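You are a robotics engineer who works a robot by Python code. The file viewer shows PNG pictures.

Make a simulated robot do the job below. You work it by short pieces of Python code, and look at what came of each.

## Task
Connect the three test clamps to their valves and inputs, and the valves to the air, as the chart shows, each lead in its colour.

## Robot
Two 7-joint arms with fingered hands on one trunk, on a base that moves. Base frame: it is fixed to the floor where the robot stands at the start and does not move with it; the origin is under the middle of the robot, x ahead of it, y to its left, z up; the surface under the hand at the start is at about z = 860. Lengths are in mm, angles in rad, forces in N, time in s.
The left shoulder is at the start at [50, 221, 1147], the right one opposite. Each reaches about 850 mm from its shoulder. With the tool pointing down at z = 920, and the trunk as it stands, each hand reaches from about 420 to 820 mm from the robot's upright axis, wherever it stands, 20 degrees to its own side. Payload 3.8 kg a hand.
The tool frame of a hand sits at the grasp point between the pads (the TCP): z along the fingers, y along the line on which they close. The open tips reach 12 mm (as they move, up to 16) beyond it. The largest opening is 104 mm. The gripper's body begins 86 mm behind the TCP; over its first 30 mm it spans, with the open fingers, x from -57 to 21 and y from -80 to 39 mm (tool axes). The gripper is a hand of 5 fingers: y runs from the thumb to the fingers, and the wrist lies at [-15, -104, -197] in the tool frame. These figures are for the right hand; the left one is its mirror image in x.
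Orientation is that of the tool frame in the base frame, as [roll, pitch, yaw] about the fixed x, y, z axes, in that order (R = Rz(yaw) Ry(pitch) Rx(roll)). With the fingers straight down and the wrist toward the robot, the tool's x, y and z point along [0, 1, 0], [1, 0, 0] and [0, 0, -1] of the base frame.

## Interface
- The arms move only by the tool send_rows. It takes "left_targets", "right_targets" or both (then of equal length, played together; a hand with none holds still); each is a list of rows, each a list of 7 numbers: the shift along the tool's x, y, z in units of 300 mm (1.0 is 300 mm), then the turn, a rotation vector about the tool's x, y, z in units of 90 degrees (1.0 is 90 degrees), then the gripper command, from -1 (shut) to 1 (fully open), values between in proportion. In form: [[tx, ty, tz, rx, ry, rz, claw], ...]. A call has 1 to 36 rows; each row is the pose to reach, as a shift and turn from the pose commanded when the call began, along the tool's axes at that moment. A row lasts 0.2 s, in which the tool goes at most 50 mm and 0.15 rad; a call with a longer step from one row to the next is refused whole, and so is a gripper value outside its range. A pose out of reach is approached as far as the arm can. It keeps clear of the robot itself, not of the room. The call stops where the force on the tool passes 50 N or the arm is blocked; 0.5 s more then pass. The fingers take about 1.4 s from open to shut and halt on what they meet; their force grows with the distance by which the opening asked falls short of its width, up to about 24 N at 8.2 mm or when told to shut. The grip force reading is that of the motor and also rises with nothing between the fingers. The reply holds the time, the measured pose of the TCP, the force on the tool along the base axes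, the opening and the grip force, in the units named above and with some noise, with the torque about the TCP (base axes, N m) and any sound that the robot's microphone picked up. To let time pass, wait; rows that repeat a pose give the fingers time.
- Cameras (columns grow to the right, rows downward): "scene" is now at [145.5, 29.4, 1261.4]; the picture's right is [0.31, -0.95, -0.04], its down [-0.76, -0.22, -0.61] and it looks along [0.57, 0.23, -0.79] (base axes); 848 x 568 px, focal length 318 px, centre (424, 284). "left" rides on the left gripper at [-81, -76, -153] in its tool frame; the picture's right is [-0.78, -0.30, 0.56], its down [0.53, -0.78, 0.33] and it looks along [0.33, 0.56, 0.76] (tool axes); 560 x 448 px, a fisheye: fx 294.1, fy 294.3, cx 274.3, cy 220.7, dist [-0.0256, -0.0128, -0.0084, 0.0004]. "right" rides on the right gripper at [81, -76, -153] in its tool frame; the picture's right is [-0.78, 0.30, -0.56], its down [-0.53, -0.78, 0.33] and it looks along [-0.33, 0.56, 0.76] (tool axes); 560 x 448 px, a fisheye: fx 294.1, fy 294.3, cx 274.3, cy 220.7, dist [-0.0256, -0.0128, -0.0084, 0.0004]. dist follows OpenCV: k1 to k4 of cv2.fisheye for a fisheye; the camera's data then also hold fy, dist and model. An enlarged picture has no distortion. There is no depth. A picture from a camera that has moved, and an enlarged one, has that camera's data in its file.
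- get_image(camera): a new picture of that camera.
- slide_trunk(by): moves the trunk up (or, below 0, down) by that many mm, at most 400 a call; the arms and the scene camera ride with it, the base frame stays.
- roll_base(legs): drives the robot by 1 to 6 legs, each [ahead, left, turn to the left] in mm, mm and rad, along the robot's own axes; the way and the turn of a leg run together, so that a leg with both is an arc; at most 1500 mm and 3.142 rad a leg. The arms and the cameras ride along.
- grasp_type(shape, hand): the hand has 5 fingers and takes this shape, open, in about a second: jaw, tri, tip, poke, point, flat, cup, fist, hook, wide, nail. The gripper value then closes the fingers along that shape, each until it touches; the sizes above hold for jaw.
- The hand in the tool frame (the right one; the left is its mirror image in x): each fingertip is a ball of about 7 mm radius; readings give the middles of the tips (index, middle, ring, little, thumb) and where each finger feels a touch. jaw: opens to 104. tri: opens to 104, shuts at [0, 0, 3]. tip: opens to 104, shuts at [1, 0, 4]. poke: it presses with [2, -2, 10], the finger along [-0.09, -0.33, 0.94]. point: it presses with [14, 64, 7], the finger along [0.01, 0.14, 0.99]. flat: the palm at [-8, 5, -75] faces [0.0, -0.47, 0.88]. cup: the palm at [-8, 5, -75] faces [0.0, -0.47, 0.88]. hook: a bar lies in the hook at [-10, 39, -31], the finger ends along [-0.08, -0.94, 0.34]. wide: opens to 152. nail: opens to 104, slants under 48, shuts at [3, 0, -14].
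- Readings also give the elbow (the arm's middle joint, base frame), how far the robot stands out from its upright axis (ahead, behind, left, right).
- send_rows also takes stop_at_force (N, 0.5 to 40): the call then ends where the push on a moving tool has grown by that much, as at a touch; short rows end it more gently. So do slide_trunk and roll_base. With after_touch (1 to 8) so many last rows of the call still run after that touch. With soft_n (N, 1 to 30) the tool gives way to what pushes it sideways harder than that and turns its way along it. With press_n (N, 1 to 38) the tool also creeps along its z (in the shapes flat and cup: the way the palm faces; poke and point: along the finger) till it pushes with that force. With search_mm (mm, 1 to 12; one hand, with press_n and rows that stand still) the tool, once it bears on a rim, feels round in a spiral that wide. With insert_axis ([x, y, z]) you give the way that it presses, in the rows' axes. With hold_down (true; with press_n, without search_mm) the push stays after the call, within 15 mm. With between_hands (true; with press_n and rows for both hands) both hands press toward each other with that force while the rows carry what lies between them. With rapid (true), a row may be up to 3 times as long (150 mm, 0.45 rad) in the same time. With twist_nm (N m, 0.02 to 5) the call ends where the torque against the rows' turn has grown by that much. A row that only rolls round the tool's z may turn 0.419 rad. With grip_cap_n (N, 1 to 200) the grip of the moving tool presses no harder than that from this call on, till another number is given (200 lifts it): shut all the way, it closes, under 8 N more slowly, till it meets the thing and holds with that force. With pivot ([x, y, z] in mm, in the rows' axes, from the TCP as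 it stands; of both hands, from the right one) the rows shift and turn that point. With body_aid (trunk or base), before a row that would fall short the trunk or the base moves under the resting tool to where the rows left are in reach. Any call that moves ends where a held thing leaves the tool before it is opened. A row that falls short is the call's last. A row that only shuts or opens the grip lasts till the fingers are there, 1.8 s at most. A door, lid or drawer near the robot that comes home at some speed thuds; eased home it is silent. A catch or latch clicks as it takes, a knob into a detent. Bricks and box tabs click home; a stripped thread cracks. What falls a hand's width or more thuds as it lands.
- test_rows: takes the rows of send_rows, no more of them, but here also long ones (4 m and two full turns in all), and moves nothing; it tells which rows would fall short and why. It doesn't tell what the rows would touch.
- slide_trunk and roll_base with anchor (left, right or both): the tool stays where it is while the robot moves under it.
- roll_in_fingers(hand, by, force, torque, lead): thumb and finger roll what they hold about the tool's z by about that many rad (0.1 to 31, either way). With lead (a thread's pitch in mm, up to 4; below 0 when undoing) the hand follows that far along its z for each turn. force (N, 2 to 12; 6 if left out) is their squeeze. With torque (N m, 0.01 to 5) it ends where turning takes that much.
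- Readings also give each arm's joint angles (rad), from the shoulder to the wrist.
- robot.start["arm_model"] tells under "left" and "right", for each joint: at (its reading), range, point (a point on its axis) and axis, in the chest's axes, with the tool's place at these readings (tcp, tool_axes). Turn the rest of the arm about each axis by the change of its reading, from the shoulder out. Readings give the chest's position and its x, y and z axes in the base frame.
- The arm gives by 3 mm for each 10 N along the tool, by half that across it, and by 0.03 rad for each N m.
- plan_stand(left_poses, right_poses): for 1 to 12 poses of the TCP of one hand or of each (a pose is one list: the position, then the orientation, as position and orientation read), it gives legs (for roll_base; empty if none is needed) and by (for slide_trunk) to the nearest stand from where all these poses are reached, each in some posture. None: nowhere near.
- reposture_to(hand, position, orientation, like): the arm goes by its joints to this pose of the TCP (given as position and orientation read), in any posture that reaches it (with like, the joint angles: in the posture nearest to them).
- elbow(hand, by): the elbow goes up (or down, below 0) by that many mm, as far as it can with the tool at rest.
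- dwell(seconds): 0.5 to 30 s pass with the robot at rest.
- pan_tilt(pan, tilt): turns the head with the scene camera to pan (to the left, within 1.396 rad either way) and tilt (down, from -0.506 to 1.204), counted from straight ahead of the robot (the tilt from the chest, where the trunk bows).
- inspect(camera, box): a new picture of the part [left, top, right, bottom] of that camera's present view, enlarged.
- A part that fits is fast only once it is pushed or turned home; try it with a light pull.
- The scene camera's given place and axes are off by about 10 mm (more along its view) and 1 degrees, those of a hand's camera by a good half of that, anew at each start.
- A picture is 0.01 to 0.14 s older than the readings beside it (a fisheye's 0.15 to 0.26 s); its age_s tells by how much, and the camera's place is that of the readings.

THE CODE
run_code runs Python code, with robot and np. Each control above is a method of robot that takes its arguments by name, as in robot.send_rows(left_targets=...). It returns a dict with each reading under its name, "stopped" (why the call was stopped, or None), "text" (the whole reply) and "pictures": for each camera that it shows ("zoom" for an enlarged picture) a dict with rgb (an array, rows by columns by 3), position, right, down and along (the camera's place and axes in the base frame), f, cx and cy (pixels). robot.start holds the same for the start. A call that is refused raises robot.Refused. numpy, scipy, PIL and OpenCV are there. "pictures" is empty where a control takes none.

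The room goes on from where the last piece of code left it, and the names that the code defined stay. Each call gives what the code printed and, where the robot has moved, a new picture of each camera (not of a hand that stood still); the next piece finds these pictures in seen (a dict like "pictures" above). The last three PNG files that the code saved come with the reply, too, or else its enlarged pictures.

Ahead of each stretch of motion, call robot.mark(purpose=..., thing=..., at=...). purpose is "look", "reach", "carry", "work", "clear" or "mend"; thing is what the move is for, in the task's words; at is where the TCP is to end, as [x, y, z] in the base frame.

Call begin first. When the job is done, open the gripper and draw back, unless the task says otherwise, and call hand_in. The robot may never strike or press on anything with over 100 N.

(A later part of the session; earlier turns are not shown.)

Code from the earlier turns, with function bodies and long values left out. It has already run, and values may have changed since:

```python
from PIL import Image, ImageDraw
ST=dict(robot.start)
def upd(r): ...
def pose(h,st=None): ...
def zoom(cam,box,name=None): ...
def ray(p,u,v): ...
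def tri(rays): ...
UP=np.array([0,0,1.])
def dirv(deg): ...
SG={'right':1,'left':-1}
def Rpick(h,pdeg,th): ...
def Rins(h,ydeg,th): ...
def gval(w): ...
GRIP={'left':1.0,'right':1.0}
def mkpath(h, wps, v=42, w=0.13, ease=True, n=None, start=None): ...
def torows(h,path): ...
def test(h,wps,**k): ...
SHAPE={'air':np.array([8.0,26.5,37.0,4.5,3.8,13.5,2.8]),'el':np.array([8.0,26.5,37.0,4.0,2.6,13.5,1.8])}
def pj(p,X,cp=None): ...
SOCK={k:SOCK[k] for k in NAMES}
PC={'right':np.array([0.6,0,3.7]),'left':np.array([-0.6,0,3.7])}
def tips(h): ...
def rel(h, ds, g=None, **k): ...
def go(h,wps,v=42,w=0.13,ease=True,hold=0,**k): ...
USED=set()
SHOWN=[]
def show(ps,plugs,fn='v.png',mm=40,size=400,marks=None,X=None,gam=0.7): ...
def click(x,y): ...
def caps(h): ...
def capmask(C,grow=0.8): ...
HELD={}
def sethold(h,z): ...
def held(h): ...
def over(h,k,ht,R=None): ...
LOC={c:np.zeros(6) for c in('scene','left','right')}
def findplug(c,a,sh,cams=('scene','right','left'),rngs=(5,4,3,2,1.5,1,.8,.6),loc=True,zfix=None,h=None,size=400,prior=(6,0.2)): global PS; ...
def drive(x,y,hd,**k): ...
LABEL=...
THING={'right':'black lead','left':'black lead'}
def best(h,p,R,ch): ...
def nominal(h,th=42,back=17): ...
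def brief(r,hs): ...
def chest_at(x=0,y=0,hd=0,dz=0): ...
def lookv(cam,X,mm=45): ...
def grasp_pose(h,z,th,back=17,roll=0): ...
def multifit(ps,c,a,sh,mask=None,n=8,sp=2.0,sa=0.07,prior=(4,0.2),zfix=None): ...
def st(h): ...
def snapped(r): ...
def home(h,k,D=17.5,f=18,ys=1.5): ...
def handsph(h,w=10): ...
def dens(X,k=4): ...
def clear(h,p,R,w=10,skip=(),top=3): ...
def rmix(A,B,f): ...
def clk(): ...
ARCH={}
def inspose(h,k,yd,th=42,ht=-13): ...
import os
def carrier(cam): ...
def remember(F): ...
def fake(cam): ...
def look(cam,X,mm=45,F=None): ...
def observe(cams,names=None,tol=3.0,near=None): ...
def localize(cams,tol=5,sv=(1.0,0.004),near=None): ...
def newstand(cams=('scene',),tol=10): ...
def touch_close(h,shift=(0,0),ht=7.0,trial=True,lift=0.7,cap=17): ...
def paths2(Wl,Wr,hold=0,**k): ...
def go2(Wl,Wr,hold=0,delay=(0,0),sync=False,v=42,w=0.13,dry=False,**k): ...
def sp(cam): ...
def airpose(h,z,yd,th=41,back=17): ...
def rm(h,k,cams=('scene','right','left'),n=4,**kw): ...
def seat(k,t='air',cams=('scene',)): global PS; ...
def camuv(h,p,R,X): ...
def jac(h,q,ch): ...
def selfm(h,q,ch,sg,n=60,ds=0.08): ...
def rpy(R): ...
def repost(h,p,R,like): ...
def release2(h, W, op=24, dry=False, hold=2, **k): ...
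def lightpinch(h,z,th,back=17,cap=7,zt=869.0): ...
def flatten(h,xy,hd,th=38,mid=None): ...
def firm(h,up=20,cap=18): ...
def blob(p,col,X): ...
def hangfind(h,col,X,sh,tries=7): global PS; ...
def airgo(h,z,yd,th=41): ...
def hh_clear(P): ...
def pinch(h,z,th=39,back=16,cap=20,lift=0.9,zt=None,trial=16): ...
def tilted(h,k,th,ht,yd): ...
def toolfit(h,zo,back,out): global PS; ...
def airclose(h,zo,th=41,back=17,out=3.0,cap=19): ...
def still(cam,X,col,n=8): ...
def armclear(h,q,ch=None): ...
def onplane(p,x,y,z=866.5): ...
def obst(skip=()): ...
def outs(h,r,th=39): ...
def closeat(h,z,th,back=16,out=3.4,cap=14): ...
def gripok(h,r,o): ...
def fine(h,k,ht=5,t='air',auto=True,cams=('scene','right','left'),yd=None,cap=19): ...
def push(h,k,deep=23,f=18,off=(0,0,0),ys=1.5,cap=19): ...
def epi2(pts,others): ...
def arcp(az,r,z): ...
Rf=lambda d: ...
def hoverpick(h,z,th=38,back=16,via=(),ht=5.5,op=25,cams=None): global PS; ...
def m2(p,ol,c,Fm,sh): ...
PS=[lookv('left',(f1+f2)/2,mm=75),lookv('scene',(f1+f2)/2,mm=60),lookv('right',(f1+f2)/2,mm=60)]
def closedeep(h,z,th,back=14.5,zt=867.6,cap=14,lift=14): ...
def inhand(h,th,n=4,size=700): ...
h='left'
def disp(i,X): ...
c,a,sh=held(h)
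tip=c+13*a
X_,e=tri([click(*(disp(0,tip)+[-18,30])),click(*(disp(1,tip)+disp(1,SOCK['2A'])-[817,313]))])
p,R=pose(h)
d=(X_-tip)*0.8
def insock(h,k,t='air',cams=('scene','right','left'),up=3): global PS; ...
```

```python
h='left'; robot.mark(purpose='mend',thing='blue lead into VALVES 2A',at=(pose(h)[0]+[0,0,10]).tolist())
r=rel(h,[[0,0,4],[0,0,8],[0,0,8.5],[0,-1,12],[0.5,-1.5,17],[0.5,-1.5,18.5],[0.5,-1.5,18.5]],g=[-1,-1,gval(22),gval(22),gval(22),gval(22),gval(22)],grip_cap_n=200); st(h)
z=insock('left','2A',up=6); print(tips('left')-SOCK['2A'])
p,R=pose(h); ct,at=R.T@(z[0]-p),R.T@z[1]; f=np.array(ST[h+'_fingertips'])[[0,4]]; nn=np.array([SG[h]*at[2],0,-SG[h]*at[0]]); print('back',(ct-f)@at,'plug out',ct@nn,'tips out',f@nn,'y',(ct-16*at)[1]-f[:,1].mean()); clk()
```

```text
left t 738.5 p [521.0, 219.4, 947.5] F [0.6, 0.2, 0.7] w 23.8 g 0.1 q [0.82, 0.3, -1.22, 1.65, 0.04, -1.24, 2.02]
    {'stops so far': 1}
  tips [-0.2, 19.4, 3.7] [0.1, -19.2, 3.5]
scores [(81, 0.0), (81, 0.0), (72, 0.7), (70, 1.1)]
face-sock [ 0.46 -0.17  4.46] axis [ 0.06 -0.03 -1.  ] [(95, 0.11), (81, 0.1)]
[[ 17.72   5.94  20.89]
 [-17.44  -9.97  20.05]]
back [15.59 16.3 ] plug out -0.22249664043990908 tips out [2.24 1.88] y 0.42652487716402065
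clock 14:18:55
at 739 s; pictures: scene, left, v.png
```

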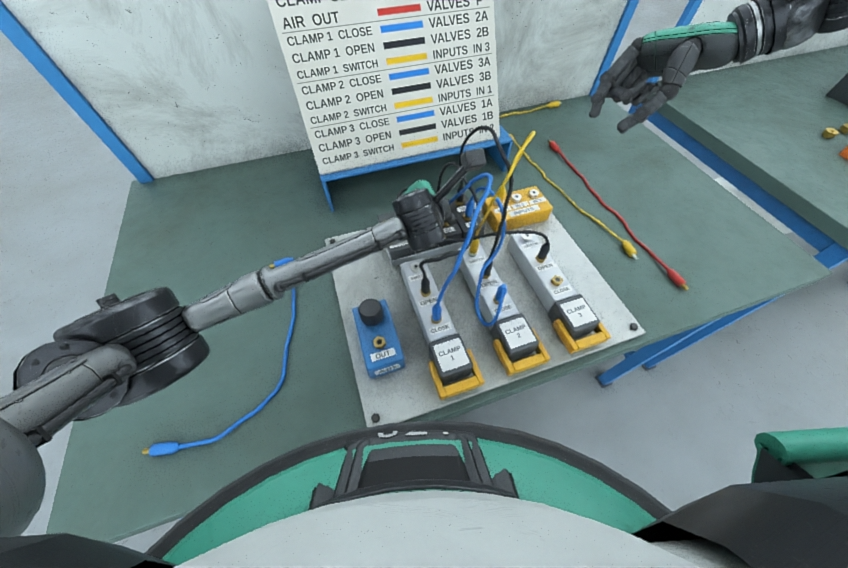

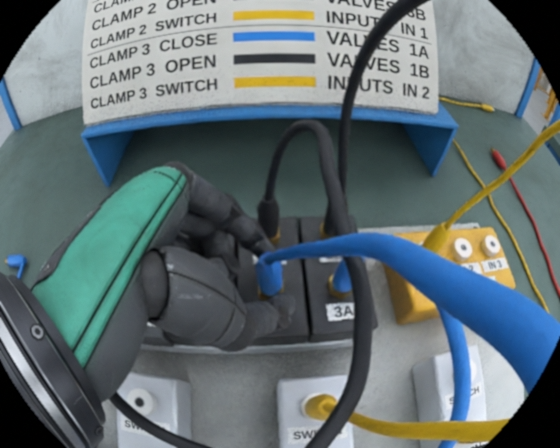

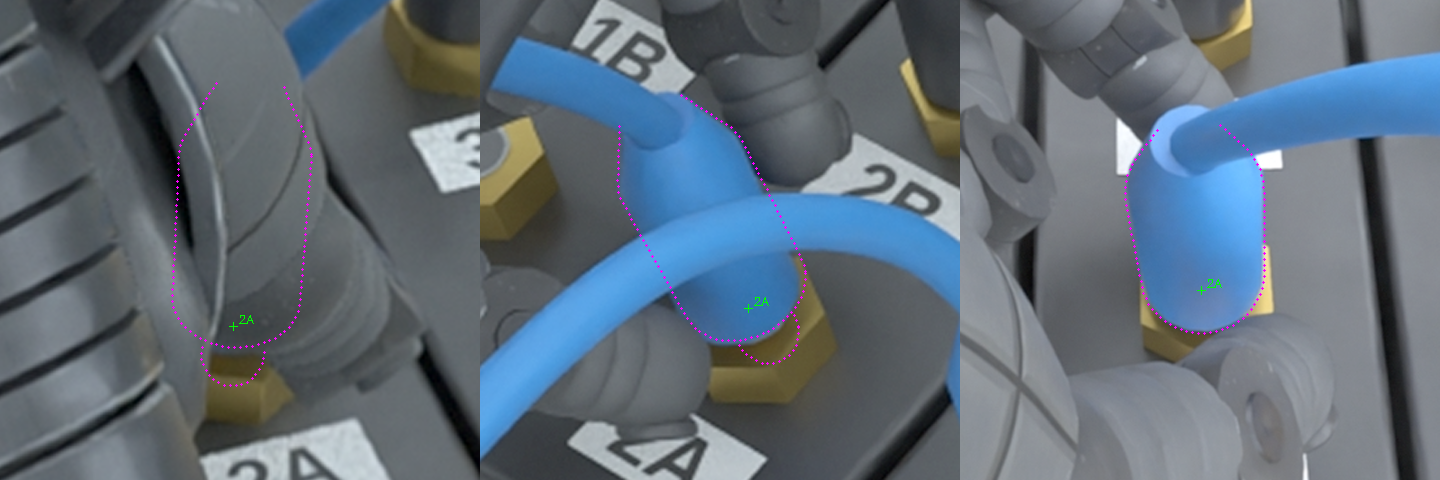

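```python
def repinch(h,k,z,out=3.1,back=17.5,cap=17):
    p,R=pose(h); ct,at=R.T@(z[0]-p),R.T@z[1]; f=np.array(ST[h+'_fingertips'])[[0,4]].mean(0); nn=np.array([SG[h]*at[2],0,-SG[h]*at[0]]); nn/=np.linalg.norm(nn)
    d=R@((ct@nn-out)*nn+np.array([0,(ct-back*at)[1]-f[1],0])+at*((ct-f)@at-back)); print('shift',d)
    robot.mark(purpose='work',thing=THING[h]+' into '+LABEL[k],at=(p+d-[0,0,5]).tolist())
    r=rel(h,[d*0.7,d,d,d,d],g=[GRIP[h]]*3+[-1,-1],grip_cap_n=cap); st(h); sethold(h,z); outs(h,r,np.degrees(np.arcsin(abs(at[0])))); return r
r=repinch('left','2A',z)
r=home('left','2A',D=13); outs(h,r,36)
```

```text
shift [-1.12  3.22  1.41]
left t 740.8 p [520.6, 223.8, 947.8] F [-0.1, 2.4, -0.6] w 10.4 g 16.3 q [0.81, 0.31, -1.22, 1.66, 0.04, -1.24, 2.02]
    {'left_touch': [[-5.2, 7.5, 3.8], None, None, None, [-2.3, -7.8, 3.9]], 'stops so far': 1}
  tips [-4.1, 11.9, 3.3] [-0.5, -12.4, 2.0]
  touch out [6.4, 4.1] g 16.3
left t 742.4 p [521.4, 222.9, 943.4] F [0.7, 5.4, 12.2] w 13.2 g 16.5 q [0.8, 0.3, -1.22, 1.65, 0.02, -1.22, 2.03]
    {'left_touch': [[-2.0, 8.4, 4.5], None, None, None, [-4.5, -7.2, 3.2]], 'stops so far': 1}
  tip-socket by reading [  2.28  -1.56 -12.86] HEARD None torque [0.03, -0.05, 0.01]
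  tips [-1.6, 10.7, 2.6] [-3.5, -12.8, 2.0]
  touch out [4.3, 5.5] g 16.5
at 742 s; pictures: scene, left
```

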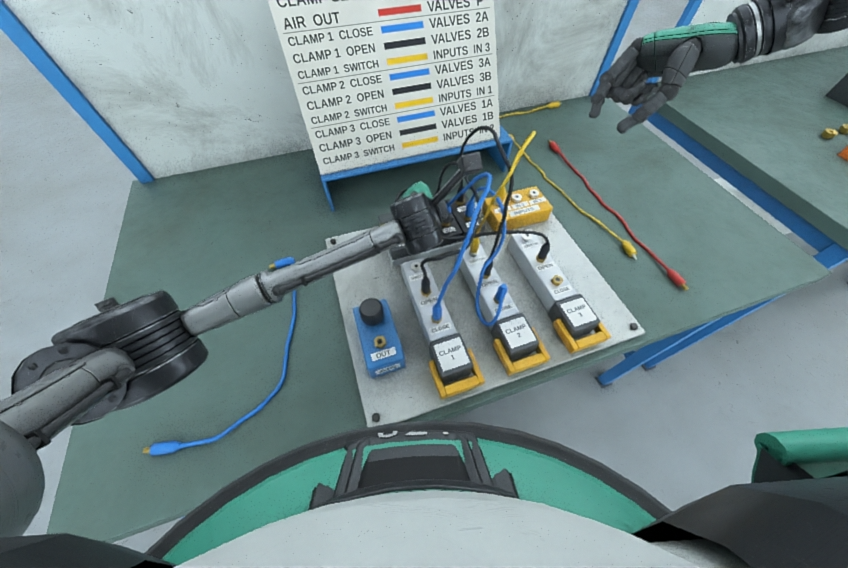

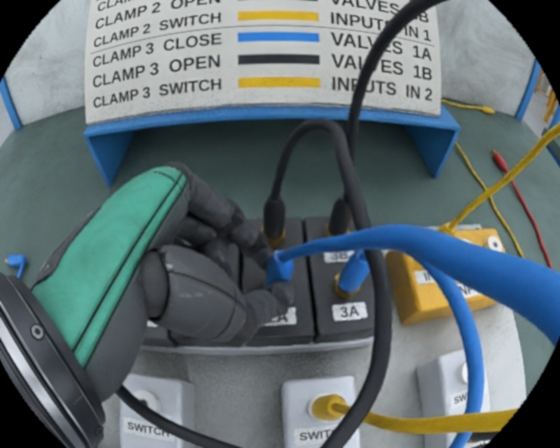

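```python
r=rel(h,[[0,0.15*d,-d] for d in (1.6,3.2,4.8,6.4,8)],stop_at_force=9); print('HEARD',r.get('heard')); st(h); outs(h,r,36)
if snapped(r): USED.add('2A')
z=insock('left','2A',up=1,cams=('right','left'))
```

```text
left t 743.8 p [519.3, 225.1, 938.9] F [0.5, 4.6, 15.5] w 13.1 g 17.0 q [0.79, 0.31, -1.22, 1.65, 0.01, -1.21, 2.03]
    {'left_touch': [[-6.0, 7.5, 3.9], None, None, None, [-5.6, -6.4, 2.7]], 'heard': 'snap', 'stops so far': 1}
HEARD snap
  tips [-5.5, 12.5, 4.0] [-3.4, -11.7, 2.3]
  touch out [7.1, 6.1] g 17.0
scores [(58, 0.0), (58, 0.1), (56, 0.3), (20, 2.9)]
face-sock [-0.42 -1.03  1.54] axis [-0.01  0.07 -1.  ] [(74, 0.03), (61, 0.13)]
at 744 s; pictures: scene, left, v.png
```

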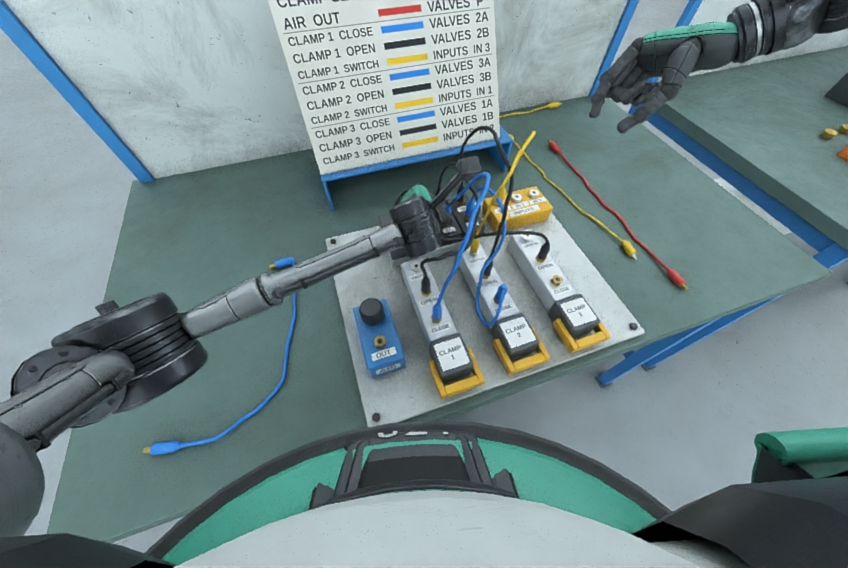

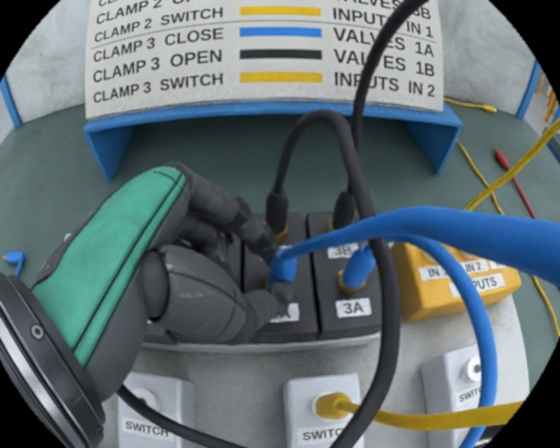

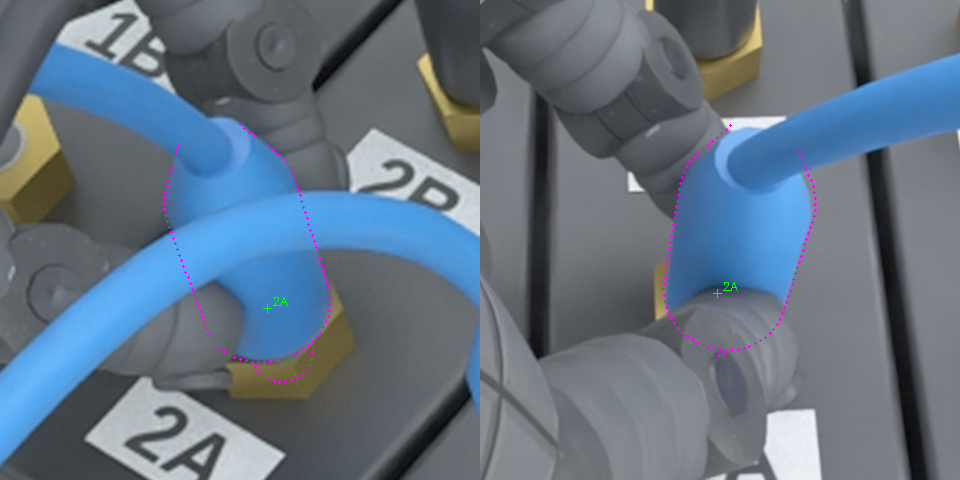

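```python
import time as _t; t0=_t.time()
def gp(h,face,hd,th=35,back=14.5):
    R=Rpick(h,hd,th); return np.r_[face,867.5]-back*dirv(hd)-R@PC[h],R
PO={'near':gp('left',[191,716],83),'far':gp('left',[505,573],102,38),'1A':inspose('left','1A',20,36),'C3':inspose('left','C3',-10,36)}
for S_ in [(-1,342,-5,100),(-42,134,0,100),(-42,134,20,100),(0,30,20,100),(0,30,35,50),(-100,50,20,50),(30,-70,30,50)]:
    ch=chest_at(*S_); out=[]
    for k,(p,R) in PO.items():
        b=best('left',p,R,ch); out.append(f"{k} {b[0]:.2f}"+(f" el{np.round(b[2]).astype(int).tolist()} {armclear('left',b[1],ch)}" if b[1] is not None else ''))
    print(S_,' | '.join(out))
print(_t.time()-t0); clk()
```

```text
(-1, 342, -5, 100) near 0.03 el[96, 838, 1170] ('nutOUT', 264) | far 0.32 el[325, 622, 1210] ('KNOB', 86) | 1A 0.66 el[280, 671, 1123] ('O1-2B', 95) | C3 0.44 el[293, 522, 1110] ('O1-2B', 90)
(-42, 134, 0, 100) near 0.33 el[-79, 643, 1279] ('nutOUT', 264) | far 0.61 el[194, 540, 1169] ('KNOB', 81) | 1A 0.66 el[138, 583, 1152] ('O1-2B', 95) | C3 0.47 el[184, 509, 1107] ('O2-3B', 96)
(-42, 134, 20, 100) near 0.45 el[-161, 636, 1221] ('nutOUT', 264) | far 0.58 el[152, 467, 1150] ('KNOB', 75) | 1A 0.87 el[94, 533, 1125] ('O1-2B', 95) | C3 0.67 el[117, 481, 1100] ('O2-3B', 96)
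(0, 30, 20, 100) near 0.54 el[-152, 524, 1239] ('nutOUT', 264) | far 0.79 el[147, 435, 1154] ('KNOB', 75) | 1A 0.87 el[71, 486, 1138] ('O1-2B', 95) | C3 0.47 el[84, 460, 1108] ('O2-3B', 97)
(0, 30, 35, 50) near 0.65 el[-210, 503, 1165] ('nutOUT', 264) | far 0.53 el[129, 402, 1120] ('KNOB', 67) | 1A 0.82 el[56, 456, 1085] ('O1-2B', 95) | C3 0.54 el[58, 438, 1057] ('O2-3B', 97)
(-100, 50, 20, 50) near 0.61 el[-207, 557, 1178] ('nutOUT', 264) | far -1.00 | 1A 0.88 el[58, 461, 1097] ('O1-2B', 95) | C3 0.74 el[60, 441, 1069] ('O2-3B', 97)
(30, -70, 30, 50) near 0.83 el[-163, 411, 1179] ('nutOUT', 264) | far 0.84 el[131, 359, 1121] ('KNOB', 67) | 1A 0.95 el[44, 400, 1097] ('O1-2B', 95) | C3 0.36 el[65, 411, 1216] ('O2-3B', 96)
1.3836653232574463
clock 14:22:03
at 744 s; pictures: none, as the robot has not moved
```

```python
h='left'; p0,R0=pose(h); Rt=Rpick(h,58,45)
W=[(p0+[-3,7,26],R0,gval(24),12),(np.array([506,230,1030.]),R0,gval(24),26),(np.array([500,255,1110.]),R0,gval(24),36),(np.array([490,430,1130.]),rmix(R0,Rt,0.35),gval(25),44),(np.array([470,780,1020.]),Rt,gval(25),44)]
tx=test(h,W); print(tx[:100], len(mkpath(h,W)))
if tx.startswith('every'):
    r=release2(h,W,hold=0)
    if not r['stopped']:
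        robot.mark(purpose='reach',thing='blue lead',at=[191,700,872])
        r=drive(0,30,20); print(pose('left')[0],pose('right')[0],ST['head pan, tilt'])
```

```text
every row is in reach
left fingertips at the last pose, as now bent (base frame): [[481.0, 770.0, 10 22
left t 750.0 p [471.0, 779.6, 1022.0] F [0.4, -0.1, -0.5] w 22.9 g 0.2 q [0.78, 1.78, -1.17, 2.17, 0.35, -0.66, 0.45]
    {'stops so far': 1}
base [-2.3, 35.6, 0.354] took 2.9 None None
[ 236.3  634.  1023.7] [ 566.8  -59.  1149.4] [-0.052, 0.949]
at 753 s; pictures: scene, right, left
```

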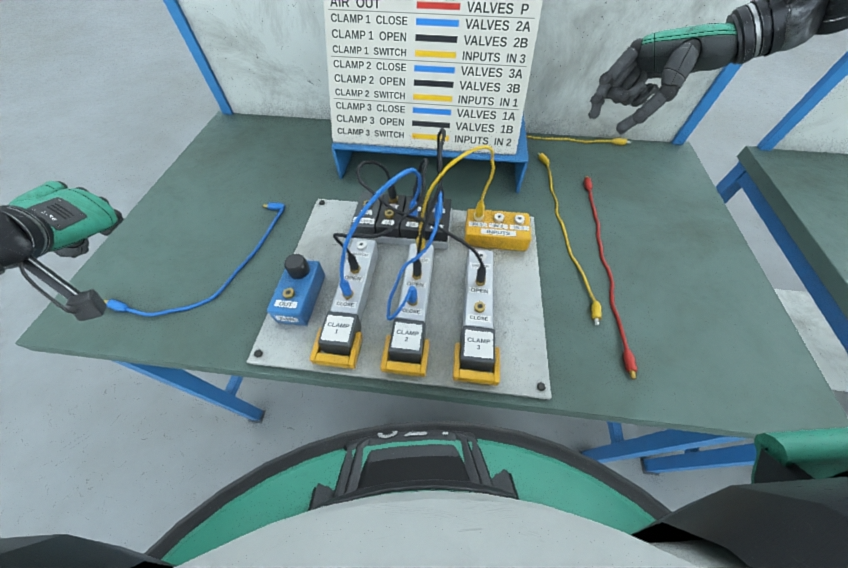

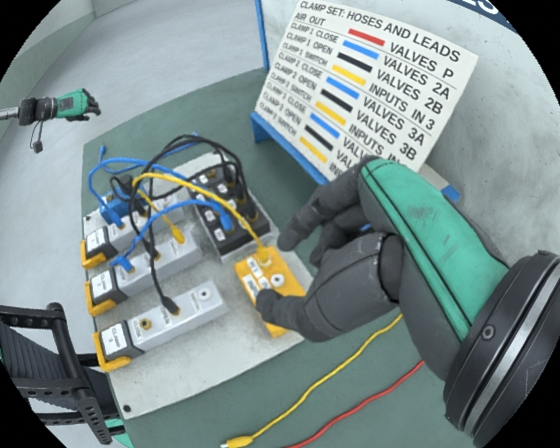

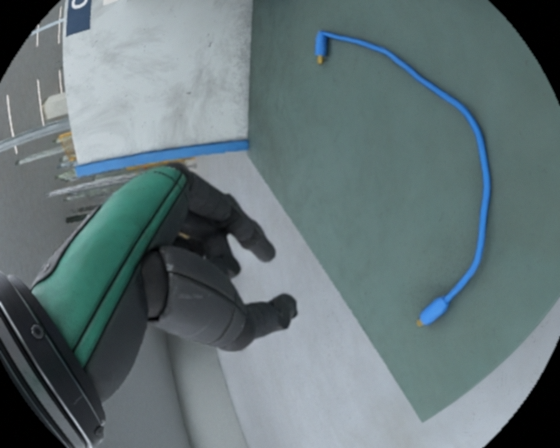

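```python
newstand()
pl=sp('left'); LOC['left']=np.zeros(6); LOC['right']=np.zeros(6)
f1=onplane(pl,424,320,867.3); r1=onplane(pl,447,299,867.3); print(f1,r1); a1=(f1-r1)/np.linalg.norm(f1-r1)
zN=findplug(f1,a1,SHAPE['air'],cams=('scene','left'),loc=False,zfix=867.3,size=360); os.replace('v.png','a.png')
ps=zoom('scene',[300,110,560,330]); Image.fromarray(np.asarray(ps['rgb'])).save('b.png')
pr=zoom('right',[70,120,300,320]); Image.fromarray(np.asarray(pr['rgb'])).save('c.png'); print(np.asarray(ps['rgb']).shape,np.asarray(pr['rgb']).shape); print({k:np.round(SOCK[k]).tolist() for k in ('1A','C3','P','OUT')}); clk()
```

```text
stand shift [-0.04 -0.3   0.01] n 6 res 0.05
[187.49 718.16 867.3 ] [186.8  675.18 867.3 ]
face [192.82 747.49 838.24] axis [0.02 0.99 0.14] deg 88.6 [(156, 0.16), (147, 0.13)]
(568, 848, 3) (560, 560, 3)
{'1A': [513.0, 268.0, 924.0], 'C3': [356.0, 46.0, 918.0], 'P': [526.0, 322.0, 924.0], 'OUT': [283.0, 368.0, 922.0]}
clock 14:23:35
at 753 s; pictures: a.png, b.png, c.png
```

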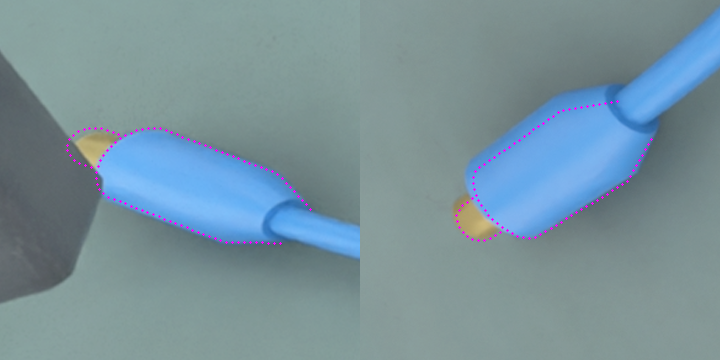

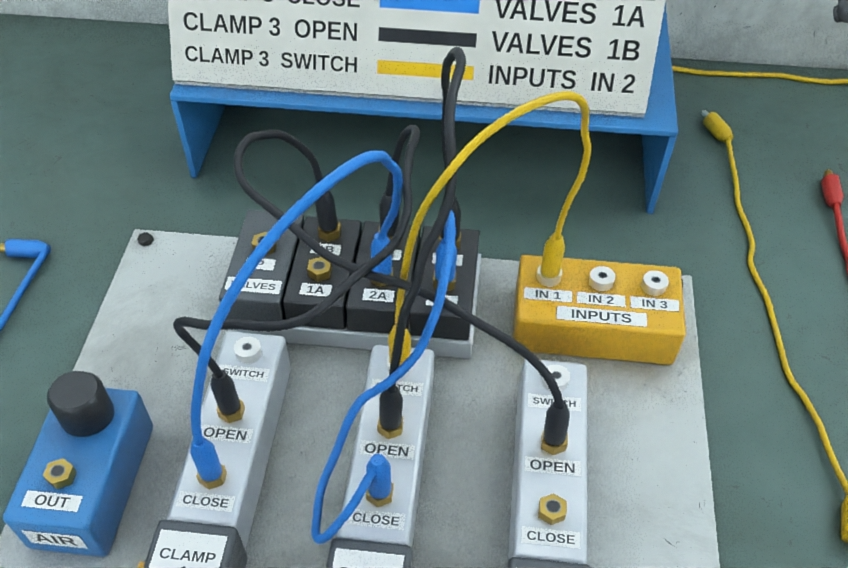

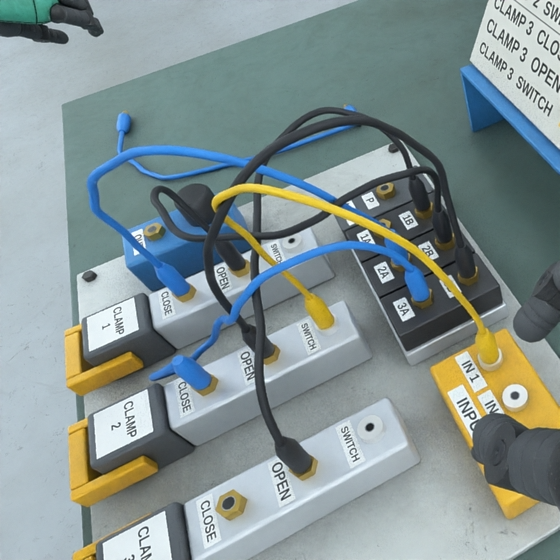

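```python
ps['vw']=LOC['scene'].copy(); pr['vw']=np.zeros(6); pr['bytool']=True
TR={'O3-1B':([(328,200),(320,175),(305,145),(275,133),(248,140),(240,165),(252,195),(290,228),(340,262),(390,285),(440,305),(500,335),(540,370),(556,400)],[(417,175),(405,150),(375,122),(330,112),(295,125),(262,160),(257,220),(255,300),(260,370),(272,420),(285,442)],'1B','O3'),
'O1-2B':([(388,190),(395,155),(410,130),(416,150),(408,200),(395,240),(350,285),(290,322),(230,325),(182,322),(185,340),(220,375)],[(441,215),(437,185),(420,173),(390,180),(340,205),(290,232),(220,240),(175,225),(157,195),(175,195),(205,220),(228,245)],'2B','O1'),
'C1-2A':([(200,440),(200,370),(215,320),(260,240),(320,185),(370,157),(393,170),(395,200),(383,235)],[(163,268),(130,240),(97,205),(93,175),(125,153),(190,150),(260,165),(330,195),(385,230)],'C1','2A'),
'S2-IN1':([(400,330),(405,270),(420,215),(460,160),(520,110),(570,95),(585,130),(575,185),(557,235)],[(310,295),(270,255),(230,215),(218,198),(245,187),(300,192),(370,220),(440,275),(483,335)],'S2','IN1'),
'O2-3B':([(392,385),(402,330),(420,270),(445,210),(455,150),(462,70),(455,48),(447,80),(450,160),(455,210)],[(247,325),(222,290),(210,250),(225,195),(260,155),(320,127),(380,130),(425,160),(450,205),(462,245)],'O2','3B'),
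'3A-C2':([(378,460),(350,505),(320,540),(322,480),(345,410),(400,370),(435,325),(447,270),(448,230)],[(180,362),(152,378),(185,358),(222,322),(245,280),(300,248),(360,243),(405,260),(415,275)],'C2','3A')}
def dens(pl,n=70):
    pl=np.array(pl,float); s=np.r_[0,np.cumsum(np.linalg.norm(np.diff(pl,axis=0),axis=1))]; u=np.linspace(0,s[-1],n); return np.c_[np.interp(u,s,pl[:,0]),np.interp(u,s,pl[:,1])]
def curve3(p1,l1,p2,l2,n=70):
    A=[ray(p1,*q) for q in dens(l1,n)]; B=[ray(p2,*q) for q in dens(l2,n)]; o1,o2=A[0][0],B[0][0]; D1=np.array([a[1] for a in A]); D2=np.array([b[1] for b in B])
    N=np.cross(D1[:,None],D2[None]); C=np.abs(N@(o2-o1))/np.linalg.norm(N,axis=-1); T=np.full((n+1,n+1),1e9); T[0,0]=0
    for i in range(n):
        for j in range(n): T[i+1,j+1]=C[i,j]+min(T[i,j],T[i,j+1]+1.5,T[i+1,j]+1.5)
    i=j=n; X=[]
    while i>0 and j>0:
        X.append(tri([A[i-1],B[j-1]])[0]); k=np.argmin([T[i-1,j-1],T[i-1,j]+1.5,T[i,j-1]+1.5]); i,j=(i-1,j-1) if k==0 else ((i-1,j) if k==1 else (i,j-1))
    X=np.array(X[::-1]); return X[np.linspace(0,len(X)-1,21).astype(int)],T[n,n]/len(X)
for k,(a,b,s0,s1) in TR.items():
    X,e=curve3(ps,a,pr,b); ARCH[k]=X; print(k,round(e,1),round(np.linalg.norm(np.diff(X,axis=0),axis=1).sum()),np.round(X[::2]).astype(int).tolist())
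for yd in (0,10,20,30,40):
    p_,R_=inspose('left','1A',yd,th=36); print(yd,clear('left',p_,R_,skip=('1A',),top=6))
for yd in (-40,-25,-10,5,20):
    p_,R_=inspose('left','C3',yd,th=36); print(yd,clear('left',p_,R_,skip=('C3',),top=5))
```

```text
O3-1B 1.8 422 [[560, 278, 955], [555, 285, 994], [524, 298, 1029], [478, 300, 1034], [447, 267, 1034], [436, 230, 1022], [428, 189, 1013], [424, 154, 1010], [420, 116, 1002], [415, 83, 984], [414, 59, 952]]
O1-2B 1.4 417 [[572, 227, 956], [570, 219, 1001], [534, 195, 1032], [496, 188, 1029], [464, 186, 1022], [425, 198, 1018], [389, 215, 1020], [369, 236, 1019], [356, 267, 1023], [362, 293, 986], [373, 285, 943]]
C1-2A 1.3 405 [[317, 273, 950], [317, 262, 1004], [324, 250, 1044], [341, 239, 1072], [362, 230, 1088], [388, 217, 1098], [420, 206, 1096], [449, 195, 1087], [474, 194, 1061], [496, 199, 1026], [520, 216, 964]]
S2-IN1 1.3 408 [[444, 180, 952], [441, 174, 1001], [436, 166, 1052], [439, 152, 1087], [455, 137, 1105], [485, 121, 1108], [508, 100, 1107], [527, 92, 1087], [544, 86, 1058], [558, 86, 1011], [570, 91, 951]]
O2-3B 1.8 415 [[393, 168, 956], [399, 162, 1007], [412, 155, 1045], [429, 148, 1075], [449, 148, 1099], [479, 154, 1114], [509, 161, 1113], [540, 173, 1098], [564, 182, 1059], [577, 182, 1009], [577, 177, 954]]
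3A-C2 2.9 413 [[336, 159, 950], [308, 172, 928], [306, 191, 908], [346, 198, 925], [375, 186, 955], [392, 156, 988], [413, 143, 1016], [447, 148, 1032], [478, 157, 1022], [509, 166, 995], [535, 166, 961]]
Traceback (most recent call last):
  File "code285", line 22, in <module>
    p_,R_=inspose('left','1A',yd,th=36); print(yd,clear('left',p_,R_,skip=('1A',),top=6))
                                                  ~~~~~^^^^^^^^^^^^^^^^^^^^^^^^^^^^^^^^^
  File "code147", line 13, in clear
    S,N=handsph(h,w); X=p+S[:,:3]@R.T; O,L=obst(skip); D=np.linalg.norm(X[:,None]-O[None,:,:3],axis=-1)-S[:,3:4]-O[None,:,3]
                                           ~~~~^^^^^^
  File "code239", line 5, in obst
    O,L=_obst0(skip); kb=SOCK['OUT']+np.array([62,17,3.]); return np.vstack([O,np.r_[kb,22]]),L+['KNOB']
        ~~~~~~^^^^^^
  File "code147", line 11, in obst
    return np.array(O),L
           ~~~~~~~~^^^
ValueError: setting an array element with a sequence. The requested array has an inhomogeneous shape after 1 dimensions. The detected shape was (475,) + inhomogeneous part.
at 753 s; pictures: none, as the robot has not moved
```

```python
for k in ARCH: ARCH[k]=np.array(ARCH[k],float)
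print({k:ARCH[k].shape for k in ARCH}, USED)
```

```text
{'O3-1B': (21, 3), '3A-C2': (21, 3), 'O2-3B': (21, 3), 'O1-2B': (21, 3), 'S2-IN1': (21, 3), 'C1-2A': (21, 3)} {'O2', '2B', 'C1', 'O1', '3B', 'S2', '3A', 'O3', 'C2', '2A', 'IN1', '1B'}
at 753 s; pictures: none, as the robot has not moved
```

```python
def dens(pl,n=70):
    pl=np.array(pl,float); s=np.r_[0,np.cumsum(np.linalg.norm(np.diff(pl,axis=0),axis=1))]; u=np.linspace(0,s[-1],n); return np.stack([np.interp(u,s,pl[:,i]) for i in range(pl.shape[1])],1)
for yd in (0,10,20,30,40):
    p_,R_=inspose('left','1A',yd,th=36); print(yd,clear('left',p_,R_,skip=('1A',),top=6))
for yd in (-40,-25,-10,5,20):
    p_,R_=inspose('left','C3',yd,th=36); print(yd,clear('left',p_,R_,skip=('C3',),top=5))
```

```text
0 {'O3-1B': ('i', -4), '1B': ('i', 1), 'nut1B': ('i', 24), 'nutP': ('k', 25), '2A': ('i', 33), 'nut2A': ('i', 38)}
10 {'O3-1B': ('p', -1), '1B': ('i', 4), 'nut1B': ('i', 24), 'nutP': ('k', 25), '2A': ('i', 35), 'nut2A': ('i', 40)}
20 {'O3-1B': ('p', -2), '1B': ('i', 8), 'nut1B': ('i', 24), 'nutP': ('k', 27), '2A': ('t', 33), 'C1-2A': ('c', 36)}
30 {'O3-1B': ('p', -3), '1B': ('i', 12), 'C1-2A': ('c', 24), 'nut1B': ('i', 25), '2A': ('t', 31), 'nutP': ('k', 31)}
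40 {'O3-1B': ('p', -5), 'C1-2A': ('c', 16), '1B': ('i', 16), 'O1-2B': ('w', 20), 'nut1B': ('i', 26), '2A': ('t', 28)}
-40 {'C1-2A': ('w', -27), 'O3-1B': ('p', -11), '3A-C2': ('p', -9), 'O2-3B': ('w', -6), 'O3': ('k', 3)}
-25 {'O3-1B': ('p', -5), '3A-C2': ('p', -3), 'C1-2A': ('w', -1), 'O3': ('i', 7), 'O2-3B': ('p', 7)}
-10 {'3A-C2': ('p', 4), 'O3-1B': ('i', 5), 'O3': ('i', 5), 'O2-3B': ('p', 14), 'nutO3': ('i', 29)}
5 {'O3-1B': ('i', 6), 'O3': ('i', 10), '3A-C2': ('p', 19), 'O2-3B': ('p', 27), 'C2': ('k', 27)}
20 {'O3-1B': ('i', 13), 'O3': ('i', 16), 'C2': ('k', 21), '3A-C2': ('k', 23), 'nutO3': ('i', 31)}
at 753 s; pictures: none, as the robot has not moved
```

```python
def closedeep(h,z,th,back=14.5,zt=867.6,cap=14,lift=14):
    p,R=pose(h); t=tips(h).mean(0); tl=R.T@(t-p)
    R1=Rpick(h,np.degrees(np.arctan2(z[1][1],z[1][0])),th); g=np.r_[(z[0]-back*z[1])[:2],zt]; g1=g-R1@tl
    robot.mark(purpose='reach',thing=THING[h],at=g1.tolist())
    P=mkpath(h,[(g1+[0,0,1.5],R1,GRIP[h],3),(g1,R1,GRIP[h],1.0)],w=0.05,ease=False); P+=[P[-1]]
    r=upd(robot.send_rows(**{h+'_targets':torows(h,P)})); brief(r,[h]); print('  tips',tips(h).mean(0),'aim',g)
    if not r.get(h+'_touch') and r[h+'_ft_force'][2]<1.6:
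        r=rel(h,[[0,0,-d] for d in (0.8,1.6,2.4,3.0)],stop_at_force=1.8); print('  tips',tips(h).mean(0))
    fz=r[h+'_ft_force'][2]; up=float(np.clip((fz-1.0)*0.4,0,2.0))
    r=rel(h,[[0,0,up]]*3,g=[GRIP[h],-1,-1],grip_cap_n=cap); st(h); outs(h,r,th); print('  tips',tips(h).mean(0))
    robot.mark(purpose='carry',thing=THING[h],at=(pose(h)[0]+[0,0,lift]).tolist())
    r=rel(h,[[0,0,d] for d in (2,6,lift-2,lift)],g=-1); st(h); HELD[h]=nominal(h,th,back)+(z[2],); return r,outs(h,r,th)
def hover(h,z,th=35,back=14.5,via=(),ht=6,op=25,cams=None,other=None):
    global PS
    hd=np.degrees(np.arctan2(z[1][1],z[1][0])); zz=(np.r_[z[0][:2],867.3],dirv(hd),z[2]); tg,Rg,g=grasp_pose(h,zz,th,back); print('cam',np.round(tg+Rg@np.array([88*SG[h],-91,-162])))
    W=list(via)+[(tg+[0,0,45],Rg,gval(op),28),(tg+[0,0,16],Rg,gval(op),14),(tg+[0,0,ht],Rg,gval(op),6)]
    tx=test(h,W)
    if not tx.startswith('every'): print(tx[:300]); return
    robot.mark(purpose='reach',thing=THING[h],at=tg.tolist())
    if other: r=go2(*((W,other) if h=='left' else (other,W)),hold=2,grip_cap_n=200)
    else: r=go(h,W,hold=2,grip_cap_n=200)
    LOC[h]=np.zeros(6); PS=[p for p in [lookv(c_,zz[0]-10*zz[1]) for c_ in (cams or (h,))] if p is not None]
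    z=multifit(PS,zz[0],zz[1],z[2],mask=capmask(caps(h)),n=6,zfix=867.3); t=tips(h)
    print('face',z[0],'deg',round(np.degrees(np.arctan2(z[1][1],z[1][0])),1),z[3],'tips',t.mean(0),'pinch',z[0]-back*z[1]); show(PS,[z[:3]],size=480,mm=30,marks={'i':t[0],'t':t[1]}); return z
zN=multifit([PS[1]],f1,a1,SHAPE['air'],n=4,zfix=867.3); print(zN[0],np.degrees(np.arctan2(zN[1][1],zN[1][0])),zN[3])
# a place for the right hand from which its camera sees 1A and C3
def sight(h,p,R,k,skip=()):
    o=p+R@np.array([81*SG[h],-76,-153]); O,L=obst((k,)+tuple(skip)); out=[]
    for dz in (0,6,14):
        X=SOCK[k]+[0,0,dz]; d=X-o; Ln=np.linalg.norm(d); d/=Ln; s=(O[:,:3]-o)@d; m=(s>0)&(s<Ln); dd=(np.linalg.norm(O[:,:3]-o-s[:,None]*d,axis=1)-O[:,3])*Ln/np.maximum(s,1); dd[~m]=99; out.append((round(dd.min()),L[dd.argmin()]))
    dt=R.T@d; return min(out),round(Ln),round(np.degrees(np.arccos(dt@np.array([-0.33*SG[h],0.56,0.76])/1.0))),np.round(o)
print(sight('right',*pose('right'),'1A'),sight('right',*pose('right'),'C3'))
for x in (480,540,600,660):
    for y in (-20,60,140):
        p_=np.array([x,y,1180.]); R_=Rins('right',35,42); print(x,y,sight('right',p_,R_,'1A'))
```

```text
scores [(125, 0.0), (125, 0.1), (122, 0.8), (3, 19.0)]
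[188.09 715.   866.25] 88.61332123821924 [(152, 0.01)]
((0, 'C1-2A'), 563, 15, array([ 555., -146., 1317.])) ((42, 'O3'), 474, 34, array([ 555., -146., 1317.]))
480 -20 ((-2, 'O1-2B'), 554, 13, array([ 442.,  -98., 1348.]))
480 60 ((-3, 'C1-2A'), 505, 10, array([ 442.,  -18., 1348.]))
480 140 ((16, 'C1-2A'), 464, 12, array([ 442.,   62., 1348.]))
540 -20 ((-1, 'C1-2A'), 550, 18, array([ 502.,  -98., 1348.]))
540 60 ((3, 'O1-2B'), 500, 17, array([ 502.,  -18., 1348.]))
540 140 ((21, 'O2-3B'), 459, 18, array([ 502.,   62., 1348.]))
600 -20 ((4, 'O1-2B'), 552, 24, array([ 562.,  -98., 1348.]))
600 60 ((0, 'O1-2B'), 502, 24, array([ 562.,  -18., 1348.]))
600 140 ((14, 'O2-3B'), 461, 25, array([ 562.,   62., 1348.]))
660 -20 ((7, 'O1-2B'), 560, 30, array([ 622.,  -98., 1348.]))
660 60 ((-2, 'O1-2B'), 512, 30, array([ 622.,  -18., 1348.]))
660 140 ((16, 'O2-3B'), 472, 32, array([ 622.,   62., 1348.]))
at 753 s; pictures: none, as the robot has not moved
```

```python
h='left'; Wr=[(np.array([555,135,1185.]),Rins('right',35,42),gval(25),30)]
print(sight('right',*Wr[0][:2],'1A'),clear('right',*Wr[0][:2]),test('right',Wr)[:60])
z=hover('left',zN,via=[(np.array([205,675,965.]),Rpick('left',86,40),gval(25),34)],other=Wr); clk()
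```

```text
((17, 'O2-3B'), 466, 20, array([ 517.,   57., 1353.])) {'O2-3B': ('t', 72), 'S2-IN1': ('t', 77), 'C1-2A': ('t', 138)} every row is in reach
right fingertips at the last pose, as 
cam [ 92. 517. 891.]
left t 755.3 p [188.2, 697.2, 875.6] F [-0.5, -0.2, -0.5] w 22.9 g 0.0 q [0.66, 1.53, -1.49, 1.8, -0.48, -0.75, 1.11]
right t 755.3 p [555.7, 136.1, 1185.2] F [0.2, 0.6, 0.3] w 25.2 g 0.1 q [1.7, 0.94, -1.58, 1.58, 2.01, -0.78, 0.5]
    {'stops so far': 1}
scores [(63, 0.0), (62, 0.1), (62, 0.2), (62, 0.3), (62, 0.3)]
face [188.96 716.84 867.79] deg 89.1 [(86, 0.04)] tips [187.36 699.75 873.71] pinch [188.73 702.35 867.29]
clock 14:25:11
at 755 s; pictures: scene, right, left, v.png
```

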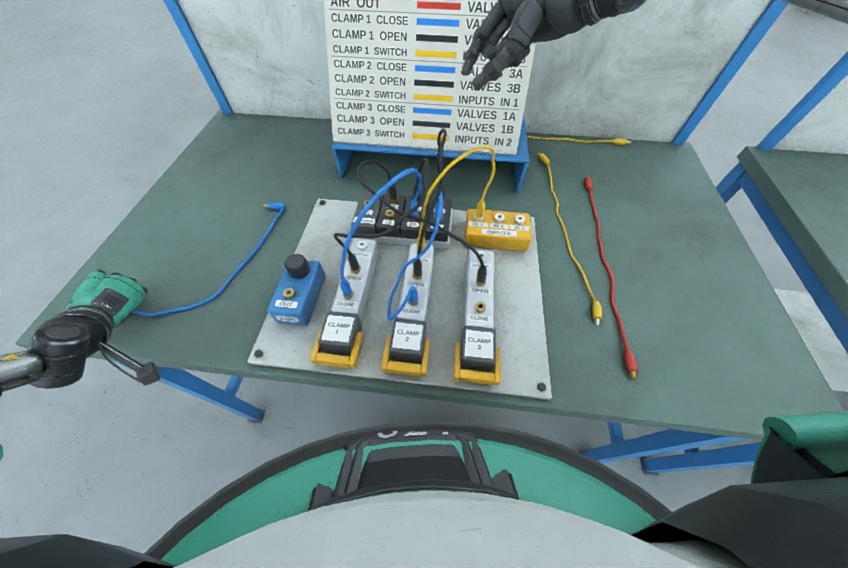

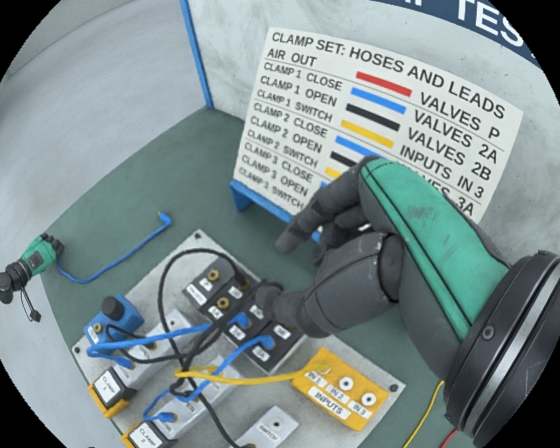

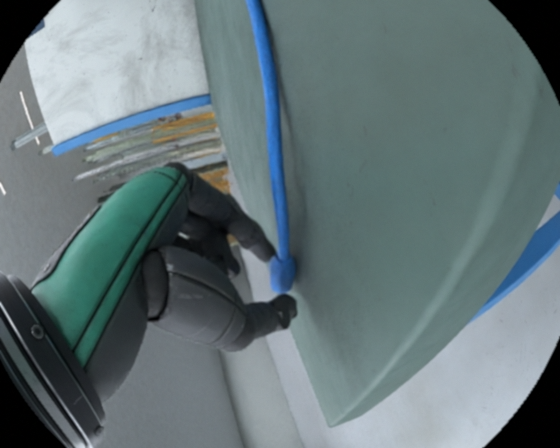

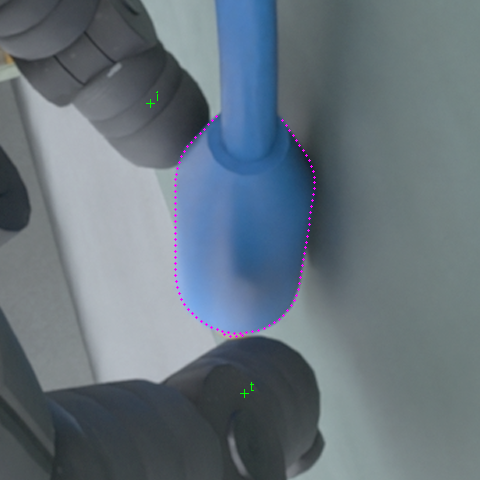

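```python
r,o=closedeep('left',z,35,back=17.5); print(gripok('left',r,o)); LOC['left']=np.zeros(6); z=inhand('left',35,size=500)
```

```text
left t 756.4 p [189.0, 699.3, 870.0] F [-0.4, 1.2, 0.4] w 22.9 g 0.1 q [0.66, 1.51, -1.49, 1.78, -0.48, -0.76, 1.11]
    {'left_touch': [None, None, None, None, [-4.7, -24.2, 12.1]], 'stops so far': 1}
  tips [188.14 701.84 868.11] aim [188.68 699.36 867.6 ]
left t 758.1 p [189.0, 699.4, 869.7] F [0.4, -0.3, -0.4] w 12.3 g 6.2 q [0.66, 1.51, -1.49, 1.78, -0.48, -0.76, 1.11]
    {'left_touch': [[-1.6, 7.0, 3.9], None, None, None, [-0.6, -8.4, 3.1]], 'stops so far': 1}
  tips [-0.7, 11.9, 3.5] [0.1, -14.5, 2.5]
  touch out [3.5, 2.3] g 6.2
  tips [187.74 701.71 867.73]
left t 759.3 p [188.6, 699.3, 884.2] F [-0.6, 0.5, -0.1] w 12.3 g 6.4 q [0.66, 1.54, -1.48, 1.82, -0.45, -0.75, 1.08]
    {'left_touch': [[-0.7, 7.0, 4.2], None, None, None, [0.0, -7.6, 3.2]], 'stops so far': 1}
  tips [-0.7, 11.9, 3.5] [0.1, -14.5, 2.5]
  touch out [3.0, 1.8] g 6.4
False
scores [(51, 0.0), (51, 0.0), (51, 0.0), (47, 0.3)]
face [ 9.02  0.5  16.93] axis [0.6  0.01 0.8 ] theta 36.6 back [16.5 17. ] plug out 2.86 tips out [2.65 1.41] [(70, 0.04)]
at 760 s; pictures: scene, left, v.png
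```

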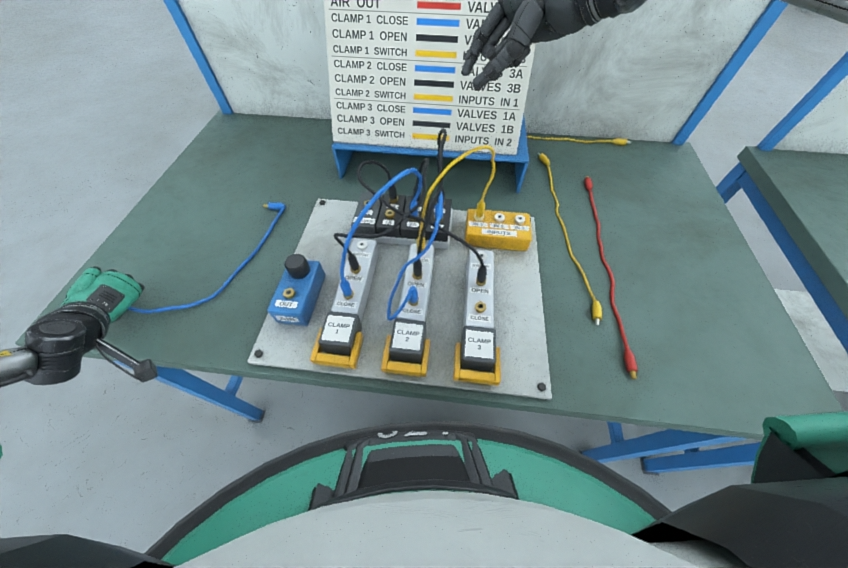

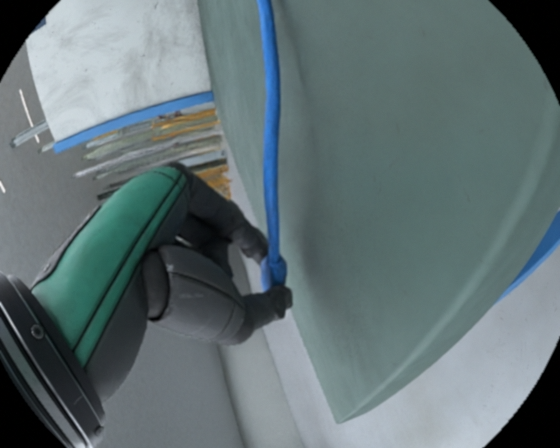

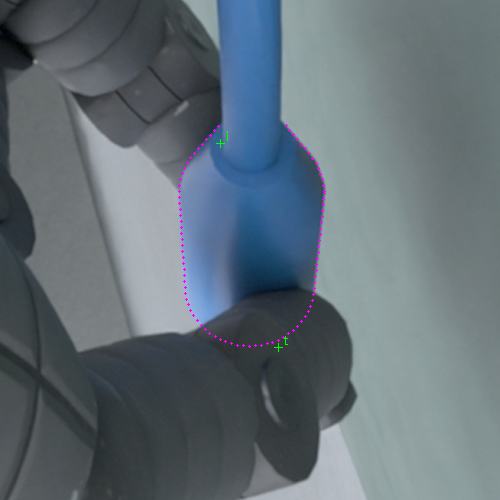

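```python
def stable(h,r,th,lim=3.35):
    o=outs(h,r,th); return bool(o and not r['stopped'] and 0.8<np.mean(o)<lim)
h='left'; sethold(h,(z[0]-2.5*z[1],z[1],z[2])); p0,R0=pose(h)
hp,hR=over(h,'1A',14,Rins(h,22,36.5)); print(hp)
robot.mark(purpose='carry',thing='blue lead to VALVES 1A',at=hp.tolist())
r=go(h,[(p0+[14,-8,16],R0,-1,12),(p0+[55,-35,48],rmix(R0,hR,0.15),-1,20)],w=0.09); st(h)
if stable(h,r,36):
    W=[(np.array([360,545,1000.]),rmix(R0,hR,0.6),-1,40),(np.array([465,400,1070.]),rmix(R0,hR,0.95),-1,40),(np.array([500,290,1082.]),hR,-1,32),(np.array([505,262,1050.]),hR,-1,22),(hp+[-3,-3,25],hR,-1,18),(hp,hR,-1,8)]
    tx=test(h,W); print(tx[:60])
    if tx.startswith('every'):
        r=go(h,W,hold=1); st(h); outs(h,r,36)
        if not r['stopped']: z=rm(h,'1A')
```

```text
[511.34 270.88 967.68]
left t 761.4 p [245.9, 663.8, 930.9] F [-0.3, 0.2, 0.0] w 12.3 g 6.5 q [0.78, 1.56, -1.34, 1.92, 0.09, -0.67, 0.77]
    {'left_touch': [[-1.1, 6.4, 4.2], None, None, None, [-0.1, -8.2, 3.1]], 'stops so far': 1}
  err [ 2.3 -0.5 -1.3] [-0.01 -0.1  -0.  ]
  tips [-0.7, 11.9, 3.5] [0.1, -14.5, 2.5]
  touch out [3.4, 1.9] g 6.5
every row is in reach
left fingertips at the last pose, as n
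left t 767.0 p [510.4, 270.8, 970.0] F [-1.1, 1.0, 0.6] w 11.5 g 6.3 q [1.0, 0.72, -1.23, 1.63, 0.88, -0.67, 1.21]
    {'left_touch': [[-1.0, 7.1, 3.9], None, None, None, [-0.2, -8.5, 3.0]], 'stops so far': 1}
  err [-0.94 -0.08  2.32] [-0.08  0.   -0.02]
  tips [-0.7, 11.9, 3.5] [0.1, -14.5, 2.5]
  touch out [3.1, 1.9] g 6.3
scene n=7 was 0.08 now 0.10/0.21 ; right n=5 was 0.41 now 0.05/0.06 ; left n=1
scores [(108, 0.0), (103, 0.6), (25, 6.1), (24, 3.4)]
tool face [ 8.92 -1.3  12.36] axis [ 0.78 -0.02  0.63] | base axis [-0.12  0.22 -0.97] fit [(65, 0.13), (69, 0.11), (83, 0.06)]
tip - socket [-5.12  4.56 17.98]
at 767 s; pictures: scene, left, v.png
```

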